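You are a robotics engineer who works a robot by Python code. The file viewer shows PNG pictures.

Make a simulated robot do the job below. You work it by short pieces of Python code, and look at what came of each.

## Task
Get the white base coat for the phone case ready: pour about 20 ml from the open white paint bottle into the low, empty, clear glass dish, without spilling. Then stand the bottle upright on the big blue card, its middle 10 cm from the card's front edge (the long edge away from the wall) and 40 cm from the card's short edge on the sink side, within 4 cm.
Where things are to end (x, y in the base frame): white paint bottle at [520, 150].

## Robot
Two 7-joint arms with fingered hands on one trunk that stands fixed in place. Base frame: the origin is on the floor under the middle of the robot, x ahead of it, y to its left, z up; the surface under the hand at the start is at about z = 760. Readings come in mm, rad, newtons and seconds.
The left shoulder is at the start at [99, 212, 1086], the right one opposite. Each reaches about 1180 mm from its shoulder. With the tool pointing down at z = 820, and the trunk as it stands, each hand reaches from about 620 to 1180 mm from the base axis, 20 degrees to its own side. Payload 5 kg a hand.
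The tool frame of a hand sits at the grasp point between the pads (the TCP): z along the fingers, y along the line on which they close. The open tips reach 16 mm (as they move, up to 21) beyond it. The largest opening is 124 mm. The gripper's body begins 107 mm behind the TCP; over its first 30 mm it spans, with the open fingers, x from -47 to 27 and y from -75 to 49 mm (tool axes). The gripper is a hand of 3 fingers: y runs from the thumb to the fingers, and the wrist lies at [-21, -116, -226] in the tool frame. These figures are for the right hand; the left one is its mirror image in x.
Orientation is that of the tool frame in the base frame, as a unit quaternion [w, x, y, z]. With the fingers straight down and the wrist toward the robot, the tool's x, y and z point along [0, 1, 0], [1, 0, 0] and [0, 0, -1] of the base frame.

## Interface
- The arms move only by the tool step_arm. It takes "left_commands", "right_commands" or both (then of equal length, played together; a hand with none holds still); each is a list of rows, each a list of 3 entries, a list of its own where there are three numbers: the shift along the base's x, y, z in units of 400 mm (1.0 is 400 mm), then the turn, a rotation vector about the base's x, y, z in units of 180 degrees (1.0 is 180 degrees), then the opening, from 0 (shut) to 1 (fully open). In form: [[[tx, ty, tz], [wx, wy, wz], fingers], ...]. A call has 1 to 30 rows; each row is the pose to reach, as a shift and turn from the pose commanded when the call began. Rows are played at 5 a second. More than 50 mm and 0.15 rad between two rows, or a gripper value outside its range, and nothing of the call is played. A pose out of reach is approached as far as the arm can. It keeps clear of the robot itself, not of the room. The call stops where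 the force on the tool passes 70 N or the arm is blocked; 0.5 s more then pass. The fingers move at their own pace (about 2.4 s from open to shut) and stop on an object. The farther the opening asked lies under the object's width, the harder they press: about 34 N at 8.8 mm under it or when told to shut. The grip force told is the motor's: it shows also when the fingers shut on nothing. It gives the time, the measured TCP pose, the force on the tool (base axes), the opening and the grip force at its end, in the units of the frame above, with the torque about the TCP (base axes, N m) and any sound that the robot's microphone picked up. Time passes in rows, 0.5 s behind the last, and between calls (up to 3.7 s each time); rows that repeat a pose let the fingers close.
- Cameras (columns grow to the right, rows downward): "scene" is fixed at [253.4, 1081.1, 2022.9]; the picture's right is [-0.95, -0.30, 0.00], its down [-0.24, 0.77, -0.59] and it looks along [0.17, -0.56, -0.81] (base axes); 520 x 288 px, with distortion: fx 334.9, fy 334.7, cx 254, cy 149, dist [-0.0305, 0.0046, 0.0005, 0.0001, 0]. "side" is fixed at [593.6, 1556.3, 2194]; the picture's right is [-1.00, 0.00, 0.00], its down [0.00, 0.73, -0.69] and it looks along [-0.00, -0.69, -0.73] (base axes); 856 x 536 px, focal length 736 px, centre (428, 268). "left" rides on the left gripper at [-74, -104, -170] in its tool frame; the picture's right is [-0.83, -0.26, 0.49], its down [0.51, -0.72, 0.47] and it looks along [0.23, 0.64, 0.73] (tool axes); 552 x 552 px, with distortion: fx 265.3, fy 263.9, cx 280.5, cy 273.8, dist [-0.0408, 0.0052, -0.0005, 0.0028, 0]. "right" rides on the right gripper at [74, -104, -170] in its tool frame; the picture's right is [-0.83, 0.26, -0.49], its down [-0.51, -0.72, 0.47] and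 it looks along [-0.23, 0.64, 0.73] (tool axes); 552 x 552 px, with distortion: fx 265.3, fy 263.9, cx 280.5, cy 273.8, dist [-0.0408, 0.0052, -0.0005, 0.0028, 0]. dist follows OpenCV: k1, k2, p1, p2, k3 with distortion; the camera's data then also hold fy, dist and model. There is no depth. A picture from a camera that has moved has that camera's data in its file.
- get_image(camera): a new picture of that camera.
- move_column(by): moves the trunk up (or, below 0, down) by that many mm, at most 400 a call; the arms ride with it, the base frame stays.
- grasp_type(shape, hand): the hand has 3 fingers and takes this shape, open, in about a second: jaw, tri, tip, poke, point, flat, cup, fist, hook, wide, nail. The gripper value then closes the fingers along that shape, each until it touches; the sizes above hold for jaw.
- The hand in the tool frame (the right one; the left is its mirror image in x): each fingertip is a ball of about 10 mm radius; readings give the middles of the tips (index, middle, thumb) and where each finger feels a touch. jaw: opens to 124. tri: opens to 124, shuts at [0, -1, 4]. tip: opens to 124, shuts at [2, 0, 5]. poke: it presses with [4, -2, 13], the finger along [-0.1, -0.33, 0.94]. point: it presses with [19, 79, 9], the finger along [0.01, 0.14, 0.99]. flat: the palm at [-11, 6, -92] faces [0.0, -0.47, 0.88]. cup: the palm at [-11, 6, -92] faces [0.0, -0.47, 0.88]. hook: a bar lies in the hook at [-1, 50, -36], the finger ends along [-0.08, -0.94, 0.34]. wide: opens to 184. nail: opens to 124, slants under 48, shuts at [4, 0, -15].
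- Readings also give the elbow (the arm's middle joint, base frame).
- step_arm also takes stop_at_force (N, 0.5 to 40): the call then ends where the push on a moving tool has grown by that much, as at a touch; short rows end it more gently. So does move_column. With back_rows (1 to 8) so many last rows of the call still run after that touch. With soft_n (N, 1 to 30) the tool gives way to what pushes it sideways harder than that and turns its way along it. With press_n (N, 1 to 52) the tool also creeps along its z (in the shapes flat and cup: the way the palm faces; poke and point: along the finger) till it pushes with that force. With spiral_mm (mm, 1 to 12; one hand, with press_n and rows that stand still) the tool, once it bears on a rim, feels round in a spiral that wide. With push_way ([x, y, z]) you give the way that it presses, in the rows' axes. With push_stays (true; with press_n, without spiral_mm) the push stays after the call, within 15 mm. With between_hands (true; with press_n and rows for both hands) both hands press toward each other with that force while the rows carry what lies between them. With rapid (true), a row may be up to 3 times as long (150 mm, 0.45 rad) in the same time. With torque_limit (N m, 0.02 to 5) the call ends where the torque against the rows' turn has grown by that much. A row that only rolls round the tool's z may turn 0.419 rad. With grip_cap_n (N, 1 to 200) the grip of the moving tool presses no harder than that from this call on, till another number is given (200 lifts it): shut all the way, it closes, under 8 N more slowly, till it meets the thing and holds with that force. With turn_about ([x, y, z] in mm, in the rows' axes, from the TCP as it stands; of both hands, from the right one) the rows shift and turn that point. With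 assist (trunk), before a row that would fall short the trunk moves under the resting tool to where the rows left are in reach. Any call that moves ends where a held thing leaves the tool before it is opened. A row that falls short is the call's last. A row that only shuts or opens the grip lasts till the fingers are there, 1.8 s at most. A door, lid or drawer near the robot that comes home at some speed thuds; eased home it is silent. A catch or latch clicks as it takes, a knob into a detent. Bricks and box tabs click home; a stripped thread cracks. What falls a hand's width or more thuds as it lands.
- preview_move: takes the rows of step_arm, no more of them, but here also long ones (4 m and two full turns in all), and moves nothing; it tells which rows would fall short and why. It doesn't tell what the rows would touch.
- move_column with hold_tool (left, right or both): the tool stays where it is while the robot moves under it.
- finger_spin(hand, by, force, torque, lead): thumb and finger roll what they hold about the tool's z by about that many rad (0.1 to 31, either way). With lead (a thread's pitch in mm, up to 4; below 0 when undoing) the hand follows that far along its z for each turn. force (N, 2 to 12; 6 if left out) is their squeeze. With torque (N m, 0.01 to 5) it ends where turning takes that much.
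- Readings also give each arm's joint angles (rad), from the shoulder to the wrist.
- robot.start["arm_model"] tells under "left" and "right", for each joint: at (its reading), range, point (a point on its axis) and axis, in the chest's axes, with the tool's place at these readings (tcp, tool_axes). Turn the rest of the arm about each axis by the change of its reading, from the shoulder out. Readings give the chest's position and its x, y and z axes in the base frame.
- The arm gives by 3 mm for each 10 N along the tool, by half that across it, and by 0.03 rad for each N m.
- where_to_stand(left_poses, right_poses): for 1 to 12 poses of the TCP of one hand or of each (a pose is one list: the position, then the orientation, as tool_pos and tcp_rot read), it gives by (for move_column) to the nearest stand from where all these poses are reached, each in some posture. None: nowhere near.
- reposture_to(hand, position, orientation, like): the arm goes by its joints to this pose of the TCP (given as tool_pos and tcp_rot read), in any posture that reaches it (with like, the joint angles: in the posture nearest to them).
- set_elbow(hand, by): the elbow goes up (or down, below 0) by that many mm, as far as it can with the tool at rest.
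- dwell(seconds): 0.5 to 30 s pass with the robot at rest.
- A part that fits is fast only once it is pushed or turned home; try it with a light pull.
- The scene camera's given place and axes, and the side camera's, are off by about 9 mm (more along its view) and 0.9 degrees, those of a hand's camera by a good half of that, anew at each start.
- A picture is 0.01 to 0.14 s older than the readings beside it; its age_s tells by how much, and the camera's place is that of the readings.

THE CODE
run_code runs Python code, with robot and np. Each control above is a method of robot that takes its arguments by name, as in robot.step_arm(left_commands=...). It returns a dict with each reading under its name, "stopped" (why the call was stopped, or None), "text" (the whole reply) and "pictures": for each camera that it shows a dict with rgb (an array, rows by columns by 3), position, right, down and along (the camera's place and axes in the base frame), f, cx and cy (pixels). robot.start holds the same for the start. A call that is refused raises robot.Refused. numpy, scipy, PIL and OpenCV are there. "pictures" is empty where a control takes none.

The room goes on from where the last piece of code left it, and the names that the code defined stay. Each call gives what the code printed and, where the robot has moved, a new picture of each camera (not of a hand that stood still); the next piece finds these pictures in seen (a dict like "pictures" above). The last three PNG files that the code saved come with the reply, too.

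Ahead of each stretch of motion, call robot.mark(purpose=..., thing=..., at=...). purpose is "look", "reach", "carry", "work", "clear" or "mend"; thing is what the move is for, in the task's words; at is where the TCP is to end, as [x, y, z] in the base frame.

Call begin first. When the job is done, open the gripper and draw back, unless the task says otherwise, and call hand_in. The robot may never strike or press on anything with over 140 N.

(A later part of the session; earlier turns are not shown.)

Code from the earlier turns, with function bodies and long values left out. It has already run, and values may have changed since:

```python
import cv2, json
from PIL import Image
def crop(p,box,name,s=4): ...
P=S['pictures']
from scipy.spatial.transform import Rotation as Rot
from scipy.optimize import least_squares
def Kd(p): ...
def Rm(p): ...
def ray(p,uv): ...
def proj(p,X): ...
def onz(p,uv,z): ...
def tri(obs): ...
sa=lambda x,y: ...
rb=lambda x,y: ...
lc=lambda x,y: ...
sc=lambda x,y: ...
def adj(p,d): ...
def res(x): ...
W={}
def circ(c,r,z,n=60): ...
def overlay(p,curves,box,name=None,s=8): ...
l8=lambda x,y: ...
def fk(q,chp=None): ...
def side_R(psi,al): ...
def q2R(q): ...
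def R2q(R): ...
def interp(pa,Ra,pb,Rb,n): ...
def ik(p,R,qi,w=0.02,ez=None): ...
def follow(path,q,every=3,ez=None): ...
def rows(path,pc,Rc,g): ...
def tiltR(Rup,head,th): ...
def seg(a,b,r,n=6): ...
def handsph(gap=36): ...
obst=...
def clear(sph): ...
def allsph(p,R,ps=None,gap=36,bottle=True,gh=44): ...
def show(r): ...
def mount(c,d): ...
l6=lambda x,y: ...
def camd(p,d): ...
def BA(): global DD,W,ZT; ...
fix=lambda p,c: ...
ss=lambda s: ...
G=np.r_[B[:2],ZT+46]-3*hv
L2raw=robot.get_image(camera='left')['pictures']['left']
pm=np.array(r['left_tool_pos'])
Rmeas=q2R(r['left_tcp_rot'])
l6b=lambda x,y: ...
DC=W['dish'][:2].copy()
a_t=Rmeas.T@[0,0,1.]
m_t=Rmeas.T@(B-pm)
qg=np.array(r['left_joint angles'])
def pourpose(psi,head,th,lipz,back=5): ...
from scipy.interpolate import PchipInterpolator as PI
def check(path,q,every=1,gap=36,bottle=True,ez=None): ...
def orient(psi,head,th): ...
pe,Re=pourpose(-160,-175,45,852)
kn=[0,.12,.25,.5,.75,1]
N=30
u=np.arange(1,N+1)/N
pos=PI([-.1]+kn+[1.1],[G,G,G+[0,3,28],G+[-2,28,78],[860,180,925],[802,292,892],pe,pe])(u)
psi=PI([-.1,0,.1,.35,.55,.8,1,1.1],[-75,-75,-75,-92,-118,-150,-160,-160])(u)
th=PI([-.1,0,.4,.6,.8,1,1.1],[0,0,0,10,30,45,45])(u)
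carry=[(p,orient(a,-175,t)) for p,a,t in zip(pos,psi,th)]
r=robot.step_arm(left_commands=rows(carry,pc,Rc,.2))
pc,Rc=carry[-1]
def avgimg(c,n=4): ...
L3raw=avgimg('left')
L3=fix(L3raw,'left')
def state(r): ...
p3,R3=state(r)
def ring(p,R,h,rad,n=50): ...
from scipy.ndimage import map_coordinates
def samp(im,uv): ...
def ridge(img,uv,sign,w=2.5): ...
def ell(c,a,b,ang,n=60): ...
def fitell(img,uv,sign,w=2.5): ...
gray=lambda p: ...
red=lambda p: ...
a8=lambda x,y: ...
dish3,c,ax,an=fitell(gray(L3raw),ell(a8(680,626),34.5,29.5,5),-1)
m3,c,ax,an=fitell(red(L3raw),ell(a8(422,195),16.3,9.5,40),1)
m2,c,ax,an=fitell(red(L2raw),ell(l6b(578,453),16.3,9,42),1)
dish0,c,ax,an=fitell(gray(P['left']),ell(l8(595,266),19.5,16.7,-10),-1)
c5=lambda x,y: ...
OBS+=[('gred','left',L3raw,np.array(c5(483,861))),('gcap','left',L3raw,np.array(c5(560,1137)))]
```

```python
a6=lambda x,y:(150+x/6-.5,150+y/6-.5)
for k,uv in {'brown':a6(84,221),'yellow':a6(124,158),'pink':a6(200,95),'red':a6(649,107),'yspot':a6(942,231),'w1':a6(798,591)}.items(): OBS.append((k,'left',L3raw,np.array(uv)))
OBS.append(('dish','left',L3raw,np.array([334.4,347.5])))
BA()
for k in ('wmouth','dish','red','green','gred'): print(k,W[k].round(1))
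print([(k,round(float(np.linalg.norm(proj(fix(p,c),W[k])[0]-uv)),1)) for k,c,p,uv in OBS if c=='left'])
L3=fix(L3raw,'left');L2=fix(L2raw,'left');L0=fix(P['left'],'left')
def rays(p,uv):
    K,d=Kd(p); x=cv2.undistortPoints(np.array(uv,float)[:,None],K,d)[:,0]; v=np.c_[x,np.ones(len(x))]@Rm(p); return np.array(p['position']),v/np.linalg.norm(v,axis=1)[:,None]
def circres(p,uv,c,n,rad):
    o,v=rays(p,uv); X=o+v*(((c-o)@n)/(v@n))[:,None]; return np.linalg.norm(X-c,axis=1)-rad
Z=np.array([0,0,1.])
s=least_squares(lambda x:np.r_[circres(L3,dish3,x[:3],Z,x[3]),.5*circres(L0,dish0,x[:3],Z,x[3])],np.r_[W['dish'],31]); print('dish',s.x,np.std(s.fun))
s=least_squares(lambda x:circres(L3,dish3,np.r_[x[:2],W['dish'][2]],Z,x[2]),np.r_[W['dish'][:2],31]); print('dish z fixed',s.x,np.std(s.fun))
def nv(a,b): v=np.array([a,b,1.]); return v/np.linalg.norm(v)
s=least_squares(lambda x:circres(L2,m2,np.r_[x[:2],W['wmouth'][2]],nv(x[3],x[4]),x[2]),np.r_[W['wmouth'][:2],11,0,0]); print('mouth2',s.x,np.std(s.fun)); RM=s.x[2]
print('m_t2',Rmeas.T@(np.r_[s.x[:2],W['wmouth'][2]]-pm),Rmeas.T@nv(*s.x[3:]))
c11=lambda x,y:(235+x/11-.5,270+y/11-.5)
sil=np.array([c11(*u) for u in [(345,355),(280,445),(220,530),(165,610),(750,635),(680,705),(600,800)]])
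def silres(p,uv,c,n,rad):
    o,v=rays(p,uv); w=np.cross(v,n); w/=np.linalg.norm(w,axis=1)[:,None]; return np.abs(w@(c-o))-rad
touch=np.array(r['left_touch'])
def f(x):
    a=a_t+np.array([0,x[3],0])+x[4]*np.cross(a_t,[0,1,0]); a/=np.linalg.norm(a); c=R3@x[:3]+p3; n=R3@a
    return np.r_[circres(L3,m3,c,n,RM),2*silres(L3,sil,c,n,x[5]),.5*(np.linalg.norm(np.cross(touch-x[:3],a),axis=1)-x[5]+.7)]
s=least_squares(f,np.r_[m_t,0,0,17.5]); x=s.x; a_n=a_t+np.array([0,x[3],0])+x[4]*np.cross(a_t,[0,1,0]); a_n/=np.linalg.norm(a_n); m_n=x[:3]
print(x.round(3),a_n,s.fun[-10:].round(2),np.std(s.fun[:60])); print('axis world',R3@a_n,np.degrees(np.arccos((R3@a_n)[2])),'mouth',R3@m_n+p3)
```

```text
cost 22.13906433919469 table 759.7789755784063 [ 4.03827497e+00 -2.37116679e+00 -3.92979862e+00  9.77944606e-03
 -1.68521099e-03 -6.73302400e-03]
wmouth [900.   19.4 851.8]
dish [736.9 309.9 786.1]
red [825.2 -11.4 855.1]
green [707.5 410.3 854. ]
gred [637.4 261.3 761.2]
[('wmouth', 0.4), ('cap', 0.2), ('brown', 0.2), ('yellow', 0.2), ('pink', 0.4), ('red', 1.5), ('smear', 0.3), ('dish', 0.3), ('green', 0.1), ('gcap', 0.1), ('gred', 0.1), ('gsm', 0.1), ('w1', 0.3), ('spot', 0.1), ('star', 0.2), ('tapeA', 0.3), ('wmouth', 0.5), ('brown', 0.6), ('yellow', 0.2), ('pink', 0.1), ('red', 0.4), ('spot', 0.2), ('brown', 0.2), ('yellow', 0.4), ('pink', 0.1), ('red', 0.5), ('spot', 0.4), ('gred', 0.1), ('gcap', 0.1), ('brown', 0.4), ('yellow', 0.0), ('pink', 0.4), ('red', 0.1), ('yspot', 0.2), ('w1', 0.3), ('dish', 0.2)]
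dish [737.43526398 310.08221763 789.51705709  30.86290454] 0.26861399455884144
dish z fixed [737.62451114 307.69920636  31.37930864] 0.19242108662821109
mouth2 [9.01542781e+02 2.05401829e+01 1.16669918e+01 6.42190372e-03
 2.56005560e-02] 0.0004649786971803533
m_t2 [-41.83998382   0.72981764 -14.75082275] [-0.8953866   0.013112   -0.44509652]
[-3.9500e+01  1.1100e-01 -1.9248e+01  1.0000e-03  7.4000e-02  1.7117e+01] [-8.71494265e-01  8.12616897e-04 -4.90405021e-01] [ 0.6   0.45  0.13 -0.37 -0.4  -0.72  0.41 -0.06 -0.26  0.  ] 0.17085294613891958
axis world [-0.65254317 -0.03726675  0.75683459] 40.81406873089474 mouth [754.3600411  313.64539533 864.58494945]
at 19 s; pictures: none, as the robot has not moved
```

```python
a_t=a_n.copy(); m_t=m_n.copy(); DC=np.array([737.4,309.5]); DZ=788.3
hh=np.arange(-90.5,0,.25); rr=np.interp(hh,[-90.5,-88,-25,-21,-18,-16.5,0],[14.5,16.4,16.4,15.3,13,11,11])
def Vret(th):
    d=np.clip(rr-11+(-hh)/np.tan(np.radians(th)),0,2*rr); A=rr**2*np.arccos((rr-d)/rr)-(rr-d)*np.sqrt(np.maximum(2*rr*d-d*d,0)); return A.sum()*.25/1000
print({t:round(Vret(t),1) for t in range(50,96,3)})
HEAD=-175; hvv=np.array([np.cos(np.radians(HEAD)),np.sin(np.radians(HEAD)),0]); AX=np.cross(Z,hvv)
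def tilt_of(R): return np.degrees(np.arccos((R@a_t)[2]))
R45=Rc.copy(); T45=tilt_of(R45)
def pose_at(th):
    R=Rot.from_rotvec(AX*np.radians(th-T45)).as_matrix()@R45; a=R@a_t
    dn=-Z+a*a[2]; dn/=np.linalg.norm(dn)
    lipz=float(PI([40,60,70,80,95],[856,827,817,811,807])(th))
    return np.r_[DC,lipz]-hvv*6-dn*11.5-R@m_t,R
qn=np.array(r['left_joint angles'])
q=check([pose_at(t) for t in range(45,96,5)],qn)
def track(Lraw,r):
    L=fix(Lraw,'left'); p,R=state(r)
    uv,c,ax,an=fitell(red(Lraw),proj(L,ring(p,R,0,RM,61))[:-1],1,2)
    return uv,np.round(c,2),np.round(ax,2),round(an,1)
print(track(L3raw,r)[1:])
th_c=T45
def goto(th,n,ease=True,hold=0):
    global pc,Rc,th_c,r
    s=np.arange(1,n+1)/n; s=ss(s) if ease else s
    dp=pc-pose_at(th_c)[0]
    path=[pose_at(th_c+(th-th_c)*k) for k in s]; path=[(p+dp*(1-k),R) for (p,R),k in zip(path,s)]; path+=[path[-1]]*hold
    r=robot.step_arm(left_commands=rows(path,pc,Rc,.2)); pc,Rc=path[-1]; th_c=th; return r
robot.mark(purpose='work',thing='white paint bottle, pour into the low clear glass dish',at=pose_at(80)[0].tolist())
r=goto(60,10); show(r); print(r.get('left_touch'))
L4raw=robot.get_image(camera='left')['pictures']['left']; print(track(L4raw,r)[1:])
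crop(L4raw,(250,250,380,370),'a.png',8)
```

```text
{50: np.float64(61.1), 53: np.float64(60.0), 56: np.float64(58.7), 59: np.float64(57.1), 62: np.float64(55.2), 65: np.float64(52.8), 68: np.float64(49.8), 71: np.float64(45.9), 74: np.float64(40.6), 77: np.float64(34.1), 80: np.float64(27.2), 83: np.float64(20.4), 86: np.float64(13.9), 89: np.float64(8.1), 92: np.float64(3.3), 95: np.float64(0.8)}
0 [784. 313. 826.] 45 [ 1.78  0.92 -1.05  1.28  2.14 -1.45 -0.97] 0 [394. 574. 975.] {'dish': 18, 'table': 20, 'green': 48}
1 [786. 313. 823.] 50 [ 1.76  0.95 -1.03  1.34  2.12 -1.38 -1.01] 0 [382. 583. 974.] {'dish': 17, 'table': 18, 'green': 47}
2 [787. 314. 819.] 55 [ 1.74  0.98 -1.02  1.39  2.1  -1.32 -1.06] 0 [369. 592. 972.] {'dish': 16, 'table': 18, 'green': 45}
3 [788. 314. 817.] 60 [ 1.71  1.01 -1.    1.45  2.08 -1.25 -1.1 ] 0 [356. 600. 971.] {'dish': 15, 'table': 18, 'green': 42}
4 [789. 314. 816.] 65 [ 1.68  1.04 -0.99  1.5   2.06 -1.18 -1.15] 0 [343. 608. 970.] {'dish': 14, 'table': 19, 'green': 38}
5 [789. 314. 815.] 70 [ 1.65  1.07 -0.97  1.55  2.05 -1.1  -1.19] 0 [330. 616. 970.] {'dish': 13, 'table': 22, 'green': 34}
6 [789. 314. 816.] 75 [ 1.62  1.09 -0.95  1.6   2.03 -1.03 -1.24] 0 [316. 624. 970.] {'dish': 12, 'table': 25, 'green': 30}
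7 [789. 314. 817.] 80 [ 1.59  1.12 -0.94  1.65  2.02 -0.96 -1.29] 0 [303. 631. 970.] {'dish': 13, 'green': 26, 'table': 30}
8 [788. 314. 819.] 85 [ 1.56  1.15 -0.92  1.7   2.02 -0.88 -1.35] 0 [289. 637. 971.] {'dish': 14, 'green': 22, 'table': 34}
9 [787. 314. 822.] 90 [ 1.52  1.18 -0.9   1.74  2.01 -0.8  -1.4 ] 0 [276. 643. 972.] {'dish': 14, 'green': 18, 'table': 37}
10 [786. 314. 825.] 95 [ 1.48  1.21 -0.89  1.79  2.01 -0.72 -1.47] 0 [262. 649. 973.] {'green': 15, 'dish': 15, 'table': 40}
(array([301.75, 294.02]), array([18.63, 32.22]), 127.8)
stopped None
time 21.2
left_tool_pos [788.2, 314.0, 817.2]
left_tcp_rot [0.12, 0.988, 0.1, -0.002]
left_wrist_force [0.8, 0.1, -0.5]
left_finger_gap 27.8
left_grip_force 11.3
left_fingertips [[-9.1, 23.1, 4.8], [15.1, 22.7, 4.6], [0.3, -24.2, 3.0]]
left_joint angles [1.714, 1.009, -1.005, 1.447, 2.084, -1.244, -1.1]
left_elbow [354.0, 600.5, 973.0]
chest position [83.8, 1.3, 1097.3]
[[-8.4, 15.4, 3.4], [14.4, 15.5, 8.1], [-0.9, -16.7, 4.3]]
(array([300.89, 293.74]), array([18.97, 32.38]), 127.0)
at 21 s; pictures: scene, left, side, a.png
```

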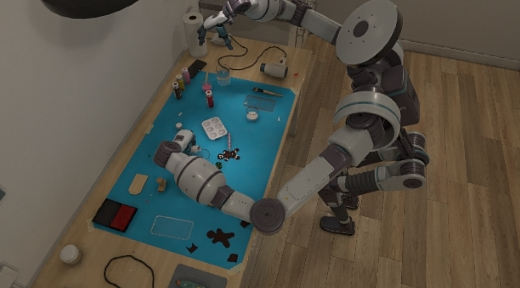

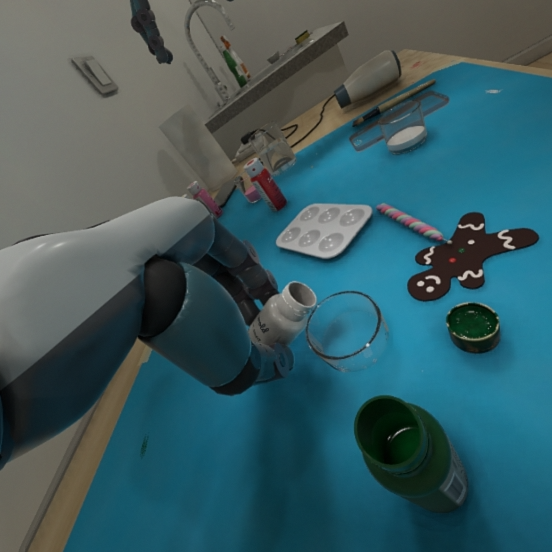

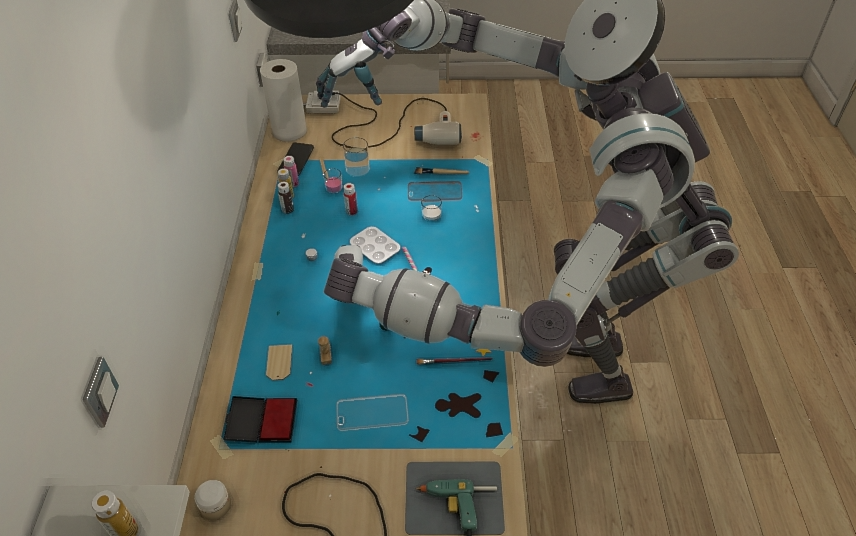

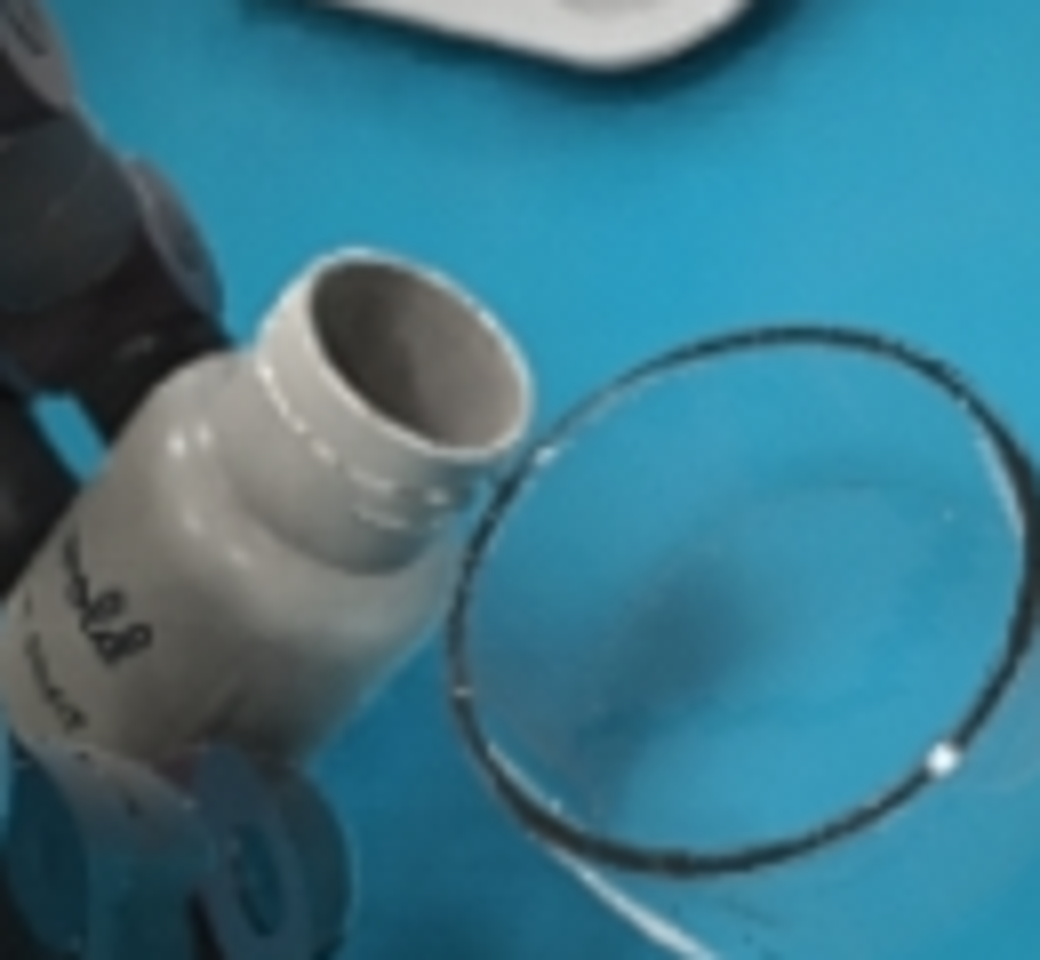

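```python
a_ref,m_ref=a_t.copy(),m_t.copy(); piv=m_ref-a_ref*43
L3t=dict(L3); L3t['position']=R3.T@(L3['position']-p3); L3t['right'],L3t['down'],L3t['along']=Rm(L3)@R3
def inhand(Lraw):
    p,R=np.zeros(3),np.eye(3)
    uv,c,ax,an=fitell(red(Lraw),proj(L3t,ring(p,R,0,RM,61))[:-1],1,2)
    def mk(x): a=Rot.from_rotvec([0,x[0],0]).apply(a_ref); return piv+a*(43+x[1])+[0,x[2],0],a
    s=least_squares(lambda x:np.r_[circres(L3t,uv,*mk(x),RM),3*x[1],3*x[2]],np.zeros(3)); return mk(s.x),np.degrees(s.x[0]),s.x[1:]
def look(name='a.png',n=1,box=(260,250,400,380),s=8):
    global LL,m_now,a_now
    LL=avgimg('left',n); L=fix(LL,'left'); p,R=state(r); (m_now,a_now),d,e=inhand(LL)
    a=R@a_now; dn=-Z+a*a[2]; dn/=np.linalg.norm(dn); lip=R@m_now+p+dn*11.5; t=np.degrees(np.arccos(a[2]))
    uv,c,ax,an=fitell(gray(LL),proj(L,circ(DC,31,DZ,61))[:-1],-1,4)
    sx=least_squares(lambda x:circres(L,uv,x,Z,31),np.r_[DC,DZ],loss='soft_l1',f_scale=.3).x
    print('creep',round(d,2),e.round(2),'tilt',round(t,2),'Vret',round(Vret(t),1),'lip',lip.round(1),'rim',sx.round(1))
    crop(LL,box,name,s); return L,lip,sx
L,lip,sx=look()
overlay(L,[np.linspace(lip,np.r_[lip[:2],764],20),circ(sx,28,764),circ(sx,31,sx[2])],(260,250,400,380),'b.png',8)
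r=goto(68.5,6); print(r['stopped'],r['time'],r.get('left_touch'))
L,lip,sx=look()
```

```text
creep -1.01 [0.07 0.02] tilt 58.97 Vret 57.1 lip [743.5 310.5 827.8] rim [738.3 306.9 789.7]
None 24.8 [[-8.4, 15.8, 4.4], [12.3, 16.0, 8.2], [0.1, -17.1, 3.8]]
creep -1.01 [0.13 0.01] tilt 67.51 Vret 50.4 lip [742.8 310.2 818.7] rim [738.8 309.  790. ]
at 25 s; pictures: scene, left, side, b.png, a.png
```

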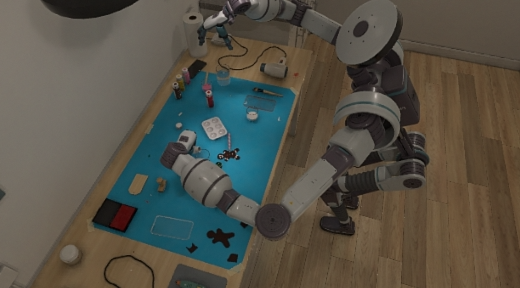

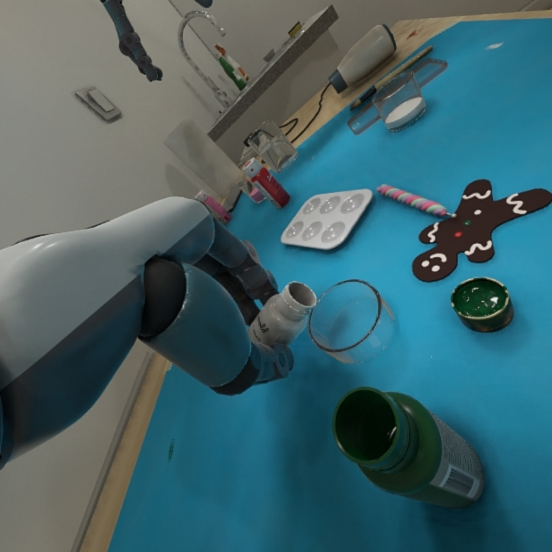

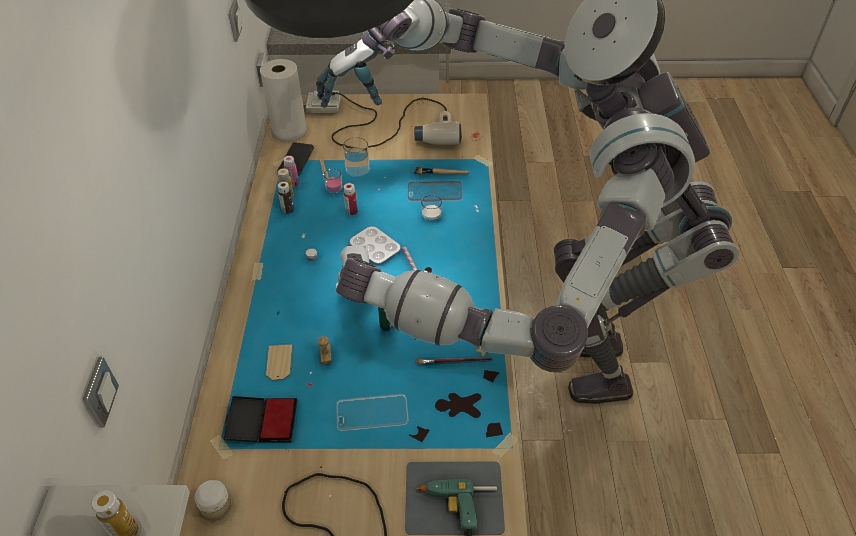

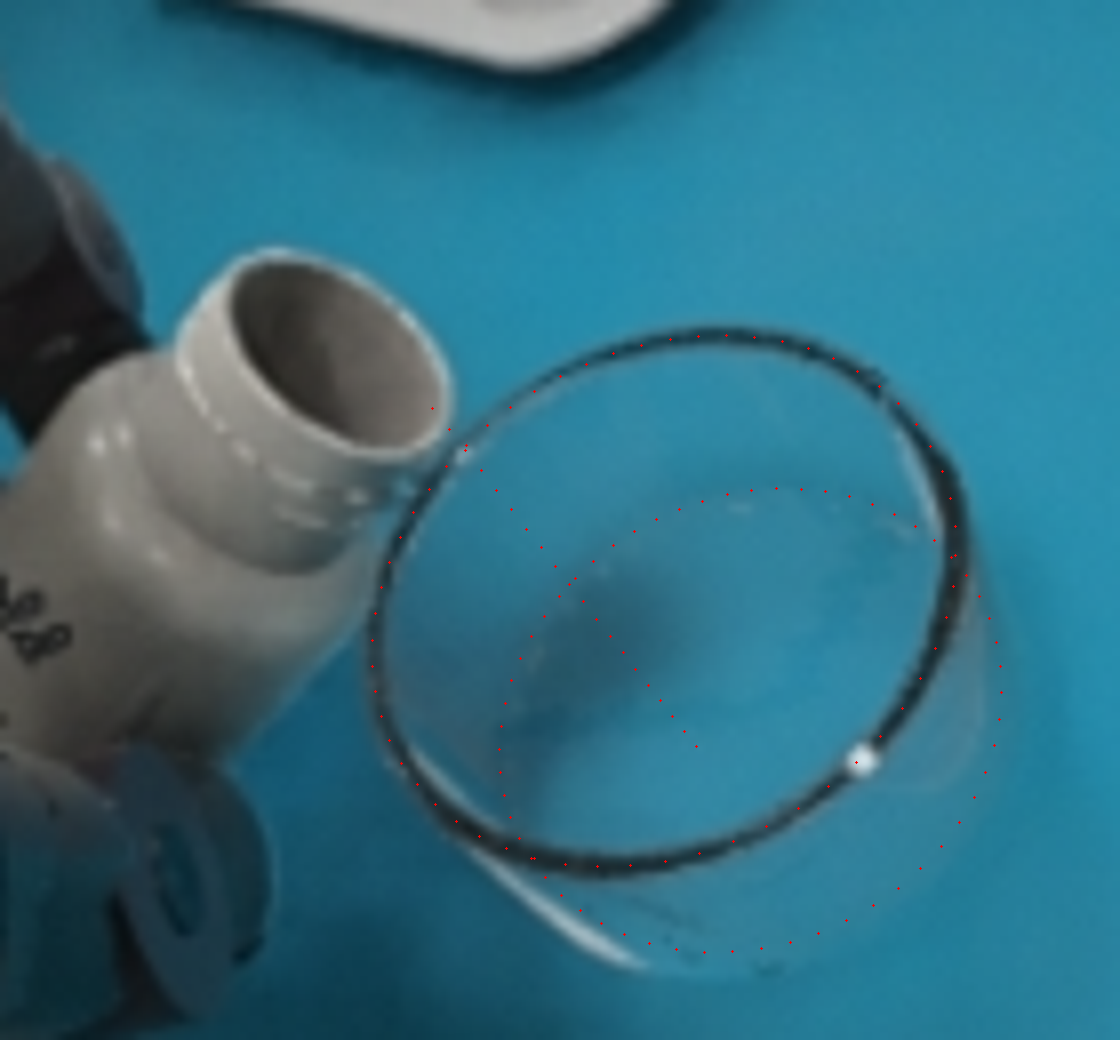

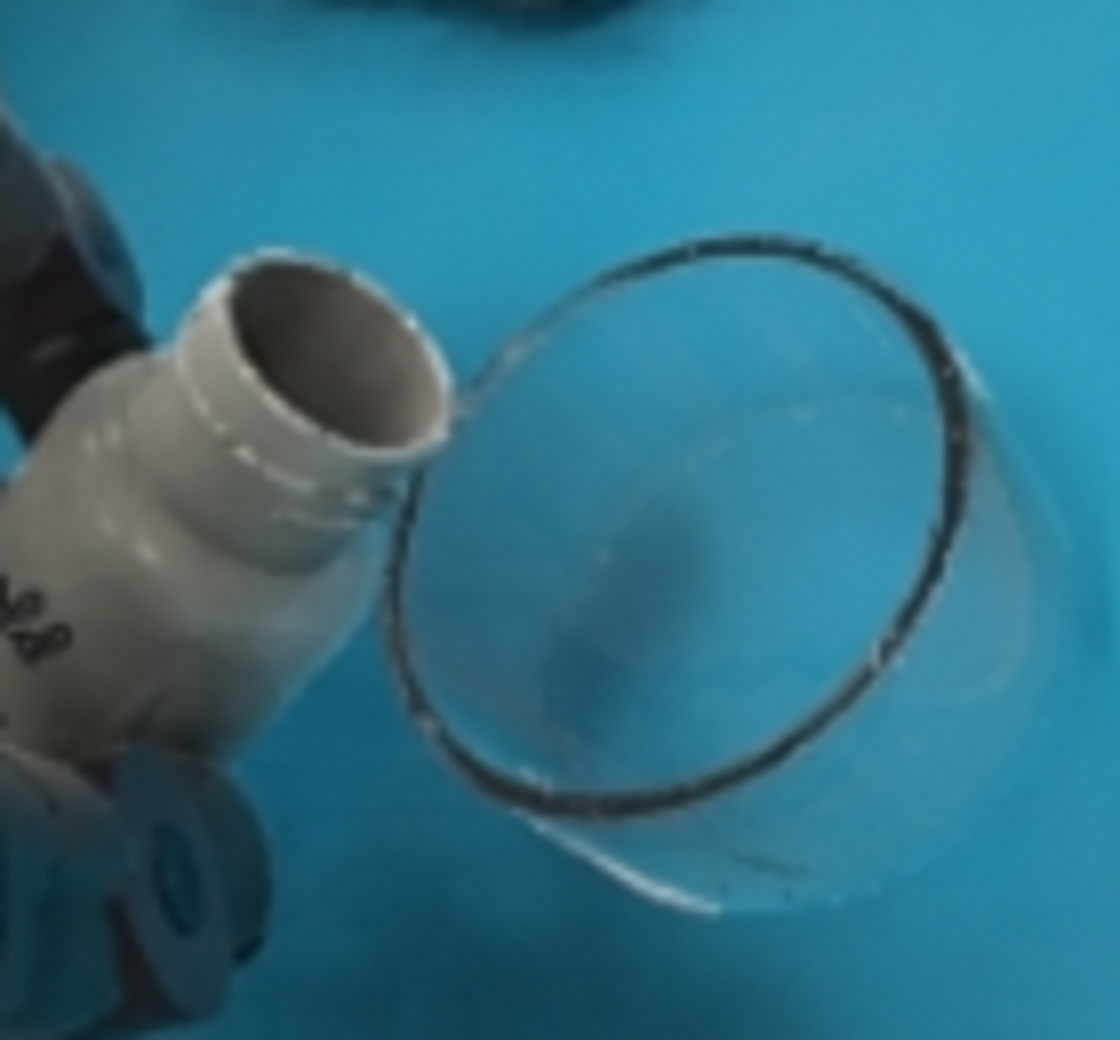

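```python
r=goto(75,6); print(r['stopped'],r['time'],r.get('left_touch'))
L,lip,sx=look(box=(270,240,410,370)); print('cam',L['position'].round())
```

```text
None 28.6 [[-7.5, 15.7, 3.9], [13.4, 15.6, 8.0], [0.4, -16.8, 4.3]]
creep -1.74 [ 0.33 -0.13] tilt 73.42 Vret 41.7 lip [743.2 310.2 814.6] rim [738.8 307.7 788.2]
cam [652. 438. 932.]
at 29 s; pictures: scene, left, side, a.png
```

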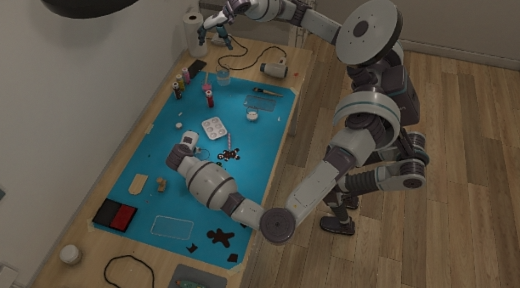

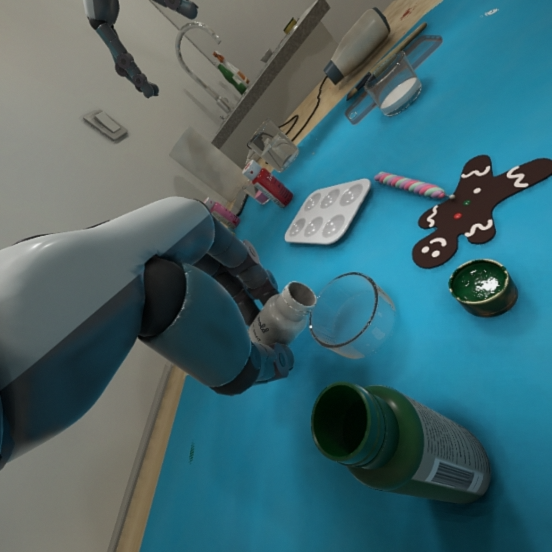

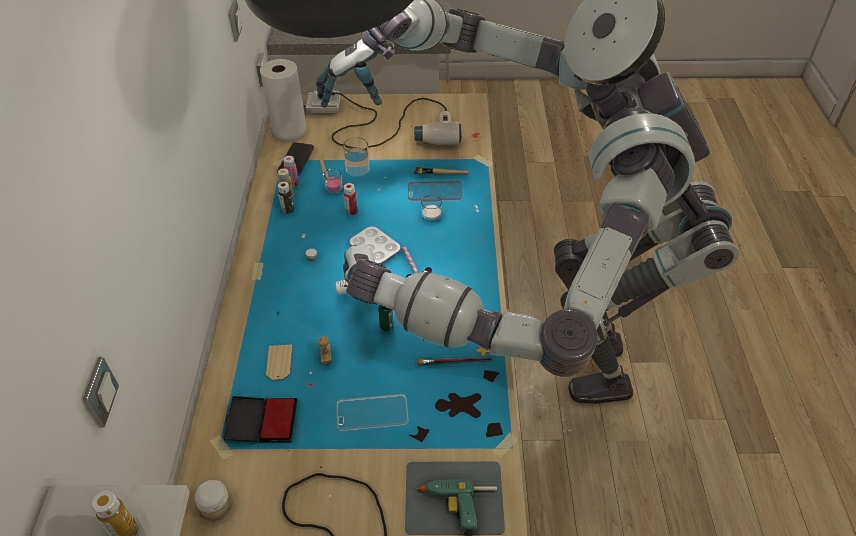

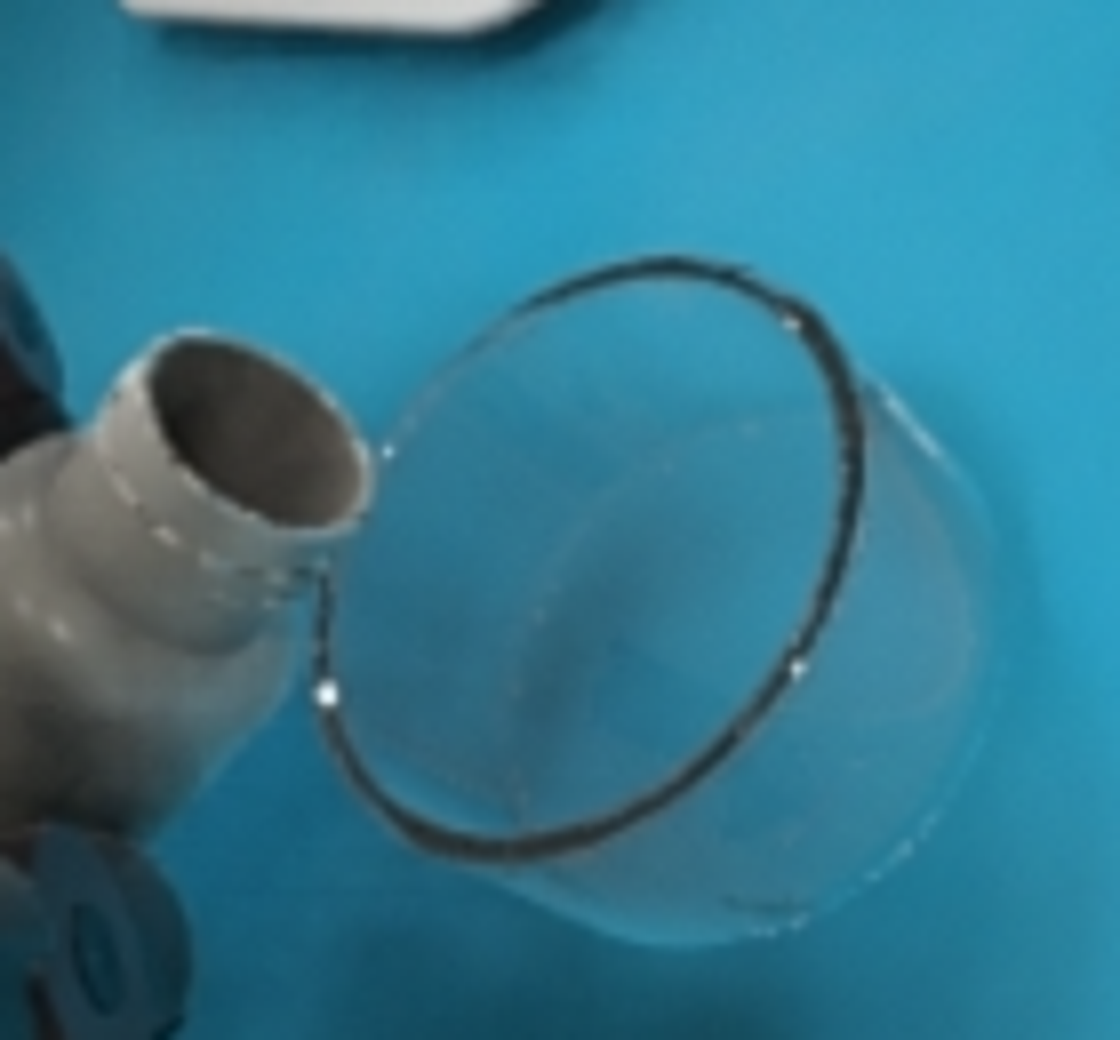

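```python
for t in (80,90,100):
    p,R=pose_at(t); s=allsph(p,R,None,30,False); x_,y_,r_,zt=obst['green']
    d=np.hypot(np.maximum(np.hypot(s[:,0]-x_,s[:,1]-y_)-r_,0),np.maximum(s[:,2]-zt,0))-s[:,3]; i=d.argmin(); print(t,i,handsph(30)[i],s[i].round(),d[i].round())
r=goto(79.5,5); print(r['stopped'],r['time'],r.get('left_touch'))
L,lip,sx=look(box=(270,240,410,370))
```

```text
80 27 [  0.   -51.75 -87.5   17.  ] [752. 382. 884.  17.] 27.0
90 27 [  0.   -51.75 -87.5   17.  ] [740. 381. 882.  17.] 19.0
100 27 [  0.   -51.75 -87.5   17.  ] [727. 379. 881.  17.] 13.0
None 32.2 [[-7.7, 15.2, 4.2], [13.5, 16.3, 7.6], [0.2, -16.9, 3.5]]
creep -1.66 [ 0.33 -0.06] tilt 77.68 Vret 32.5 lip [742.5 310.5 812.1] rim [740.2 307.  788. ]
at 32 s; pictures: scene, left, side, a.png
```

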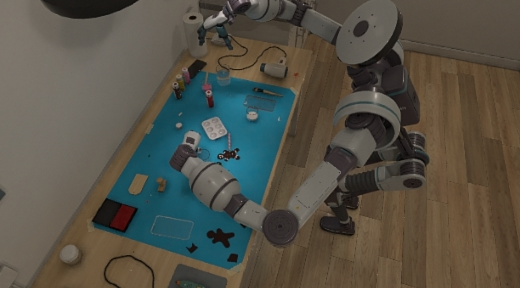

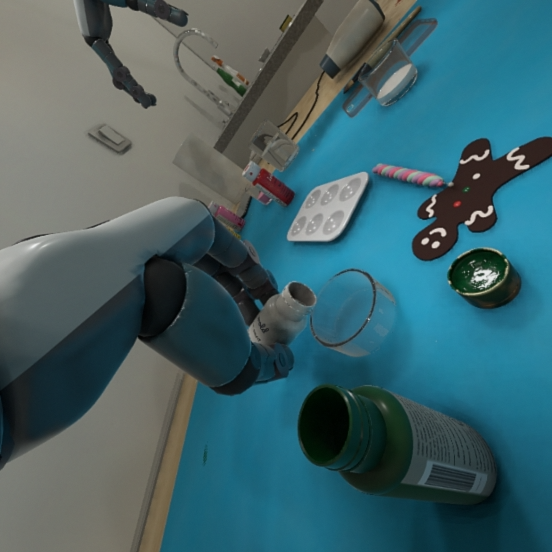

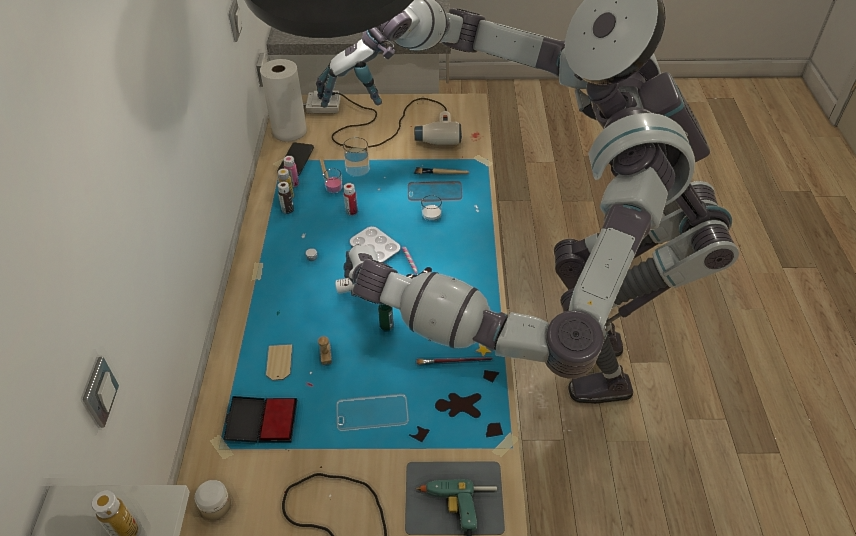

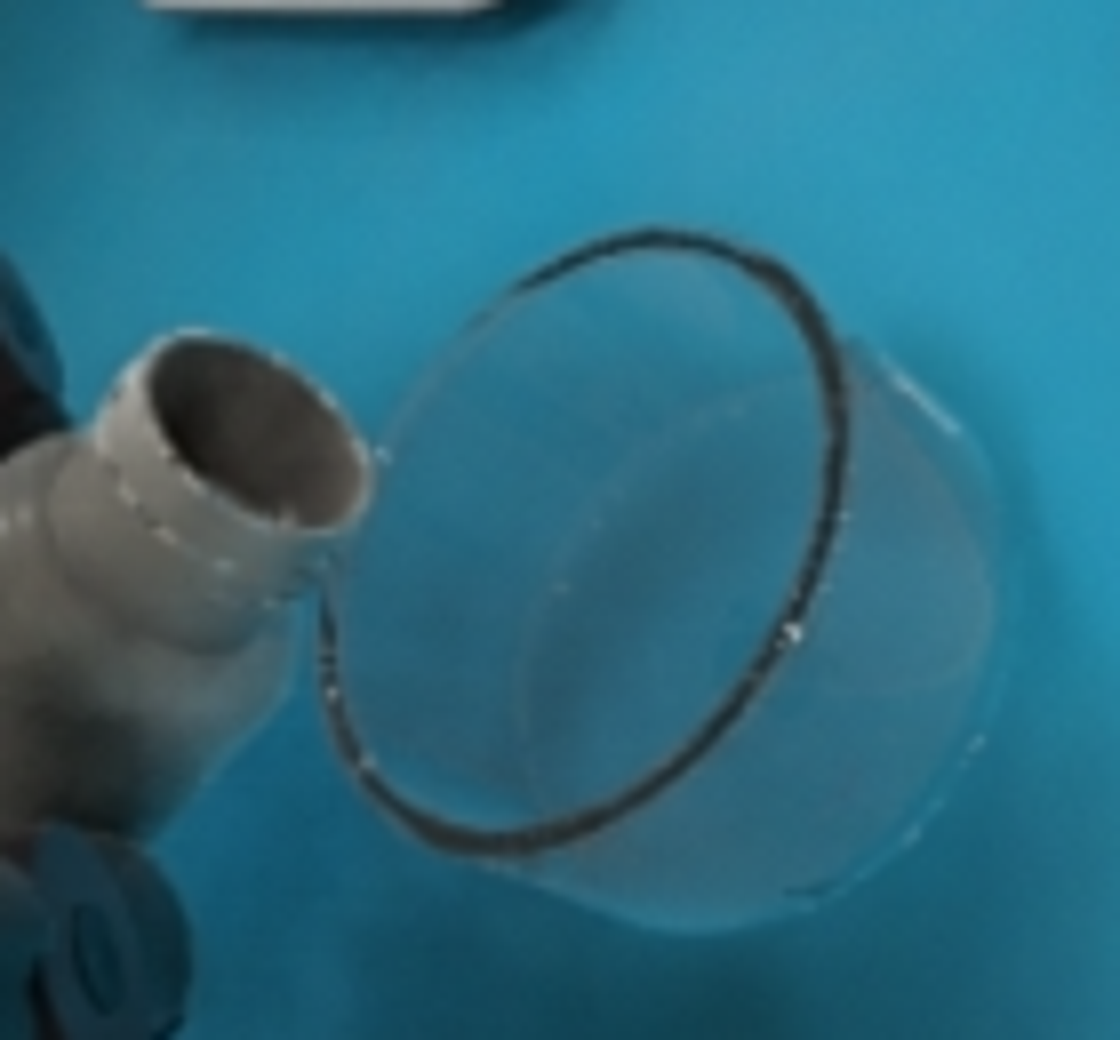

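```python
a_t,m_t=a_now.copy(),m_now.copy()
th_c=tilt_of(Rc); R78=Rc.copy(); T78=th_c; print(T78)
def pose_at(th):
    R=Rot.from_rotvec(AX*np.radians(th-T78)).as_matrix()@R78; a=R@a_t
    k=np.clip((th-T78)/12,0,1)
    R=Rot.from_rotvec(a*np.radians(-7*k)).as_matrix()@R
    dn=-Z+a*a[2]; dn/=np.linalg.norm(dn)
    lipz=float(np.interp(th,[40,60,70,78,90,100],[856,827,817,812,809,807]))
    return np.r_[DC,lipz]-hvv*6+[0,-3*k,0]-dn*11.5-R@m_t,R
for t in (78,82,86,90,95):
    p,R=pose_at(t); c=clear(allsph(p,R,None,30,True,46)); print(t,p.round(1),{k:round(c[k]) for k in ('green','dish','table')})
assert clear(allsph(*pose_at(90),None,30,False))['green']>24
print(pc-pose_at(th_c)[0])
r=goto(82,5); print(r['stopped'],r['time'],r.get('left_touch'))
L,lip,sx=look(box=(270,240,410,370))
```

```text
77.88536169051345
78 [789.3 313.5 816.5] {'green': 28, 'dish': 13, 'table': 28}
82 [788.9 312.4 818.8] {'green': 28, 'dish': 14, 'table': 33}
86 [788.3 311.2 821. ] {'green': 28, 'dish': 15, 'table': 37}
90 [787.4 310.1 823.1] {'green': 29, 'dish': 16, 'table': 42}
95 [786.  310.  825.9] {'green': 25, 'dish': 16, 'table': 43}
[-0.42864166  0.37753093  0.42323744]
None 35.9 [[-8.2, 16.4, 4.3], [13.3, 15.8, 8.4], [-0.2, -16.4, 5.0]]
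creep -1.95 [0.31 0.35] tilt 81.86 Vret 22.9 lip [743.2 309.4 811.6] rim [740.2 306.3 786.5]
at 36 s; pictures: scene, left, side, a.png
```

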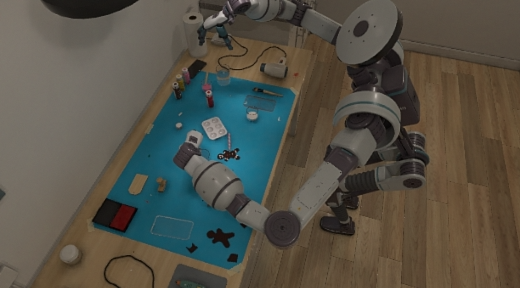

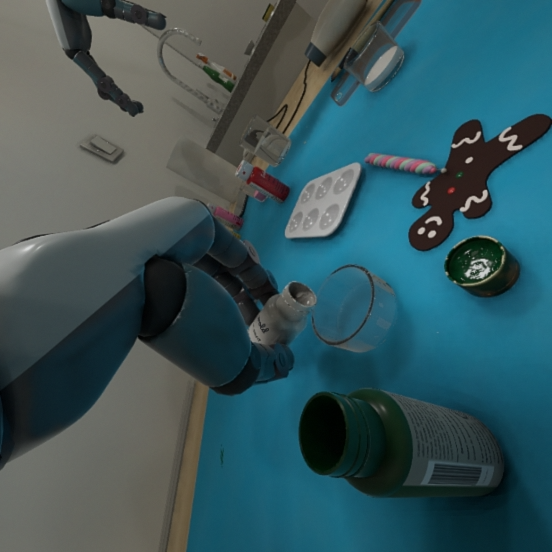

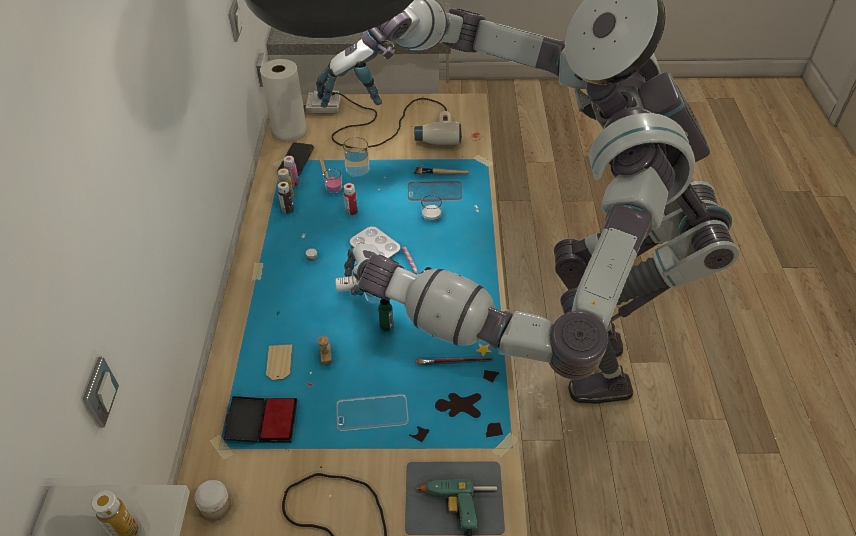

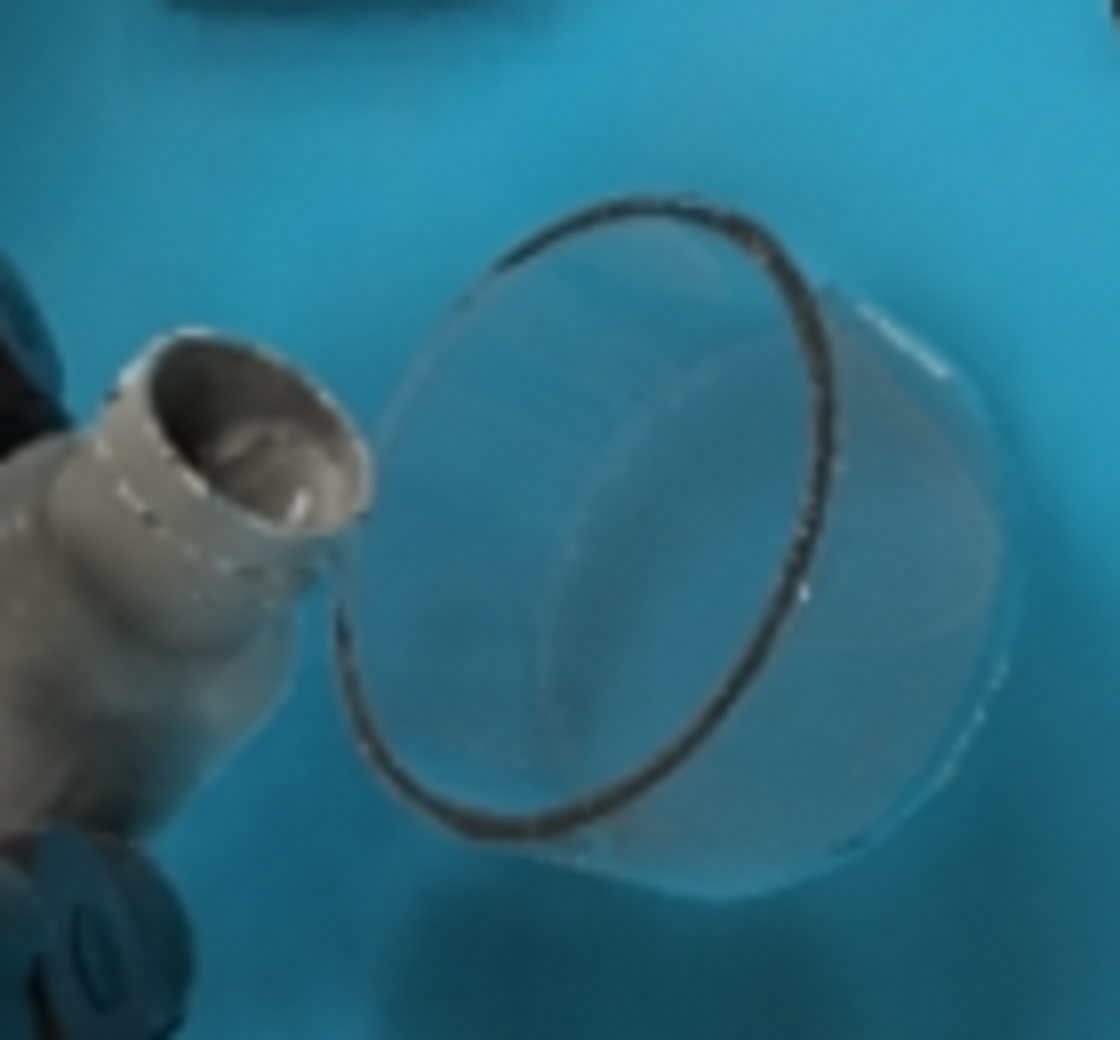

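```python
Lempty=LL
r=goto(86,5); print(r['stopped'],r['time'],r.get('left_touch'))
L,lip,sx=look(box=(270,240,410,370))
import time
ims=[robot.get_image(camera='left') for _ in range(3)]
print([i.get('time') for i in ims])
Image.fromarray(np.hstack([cv2.resize(i['pictures']['left']['rgb'][240:370,280:410],None,fx=4,fy=4,interpolation=cv2.INTER_CUBIC) for i in ims])).save('b.png')
```

```text
None 38.9 [[-7.7, 16.3, 3.0], [13.5, 16.2, 7.9], [0.7, -17.2, 4.4]]
creep -2.7 [-0.08  0.73] tilt 85.06 Vret 15.9 lip [743.7 307.9 810.8] rim [740.1 308.3 787.5]
[None, None, None]
at 40 s; pictures: scene, left, side, a.png, b.png
```

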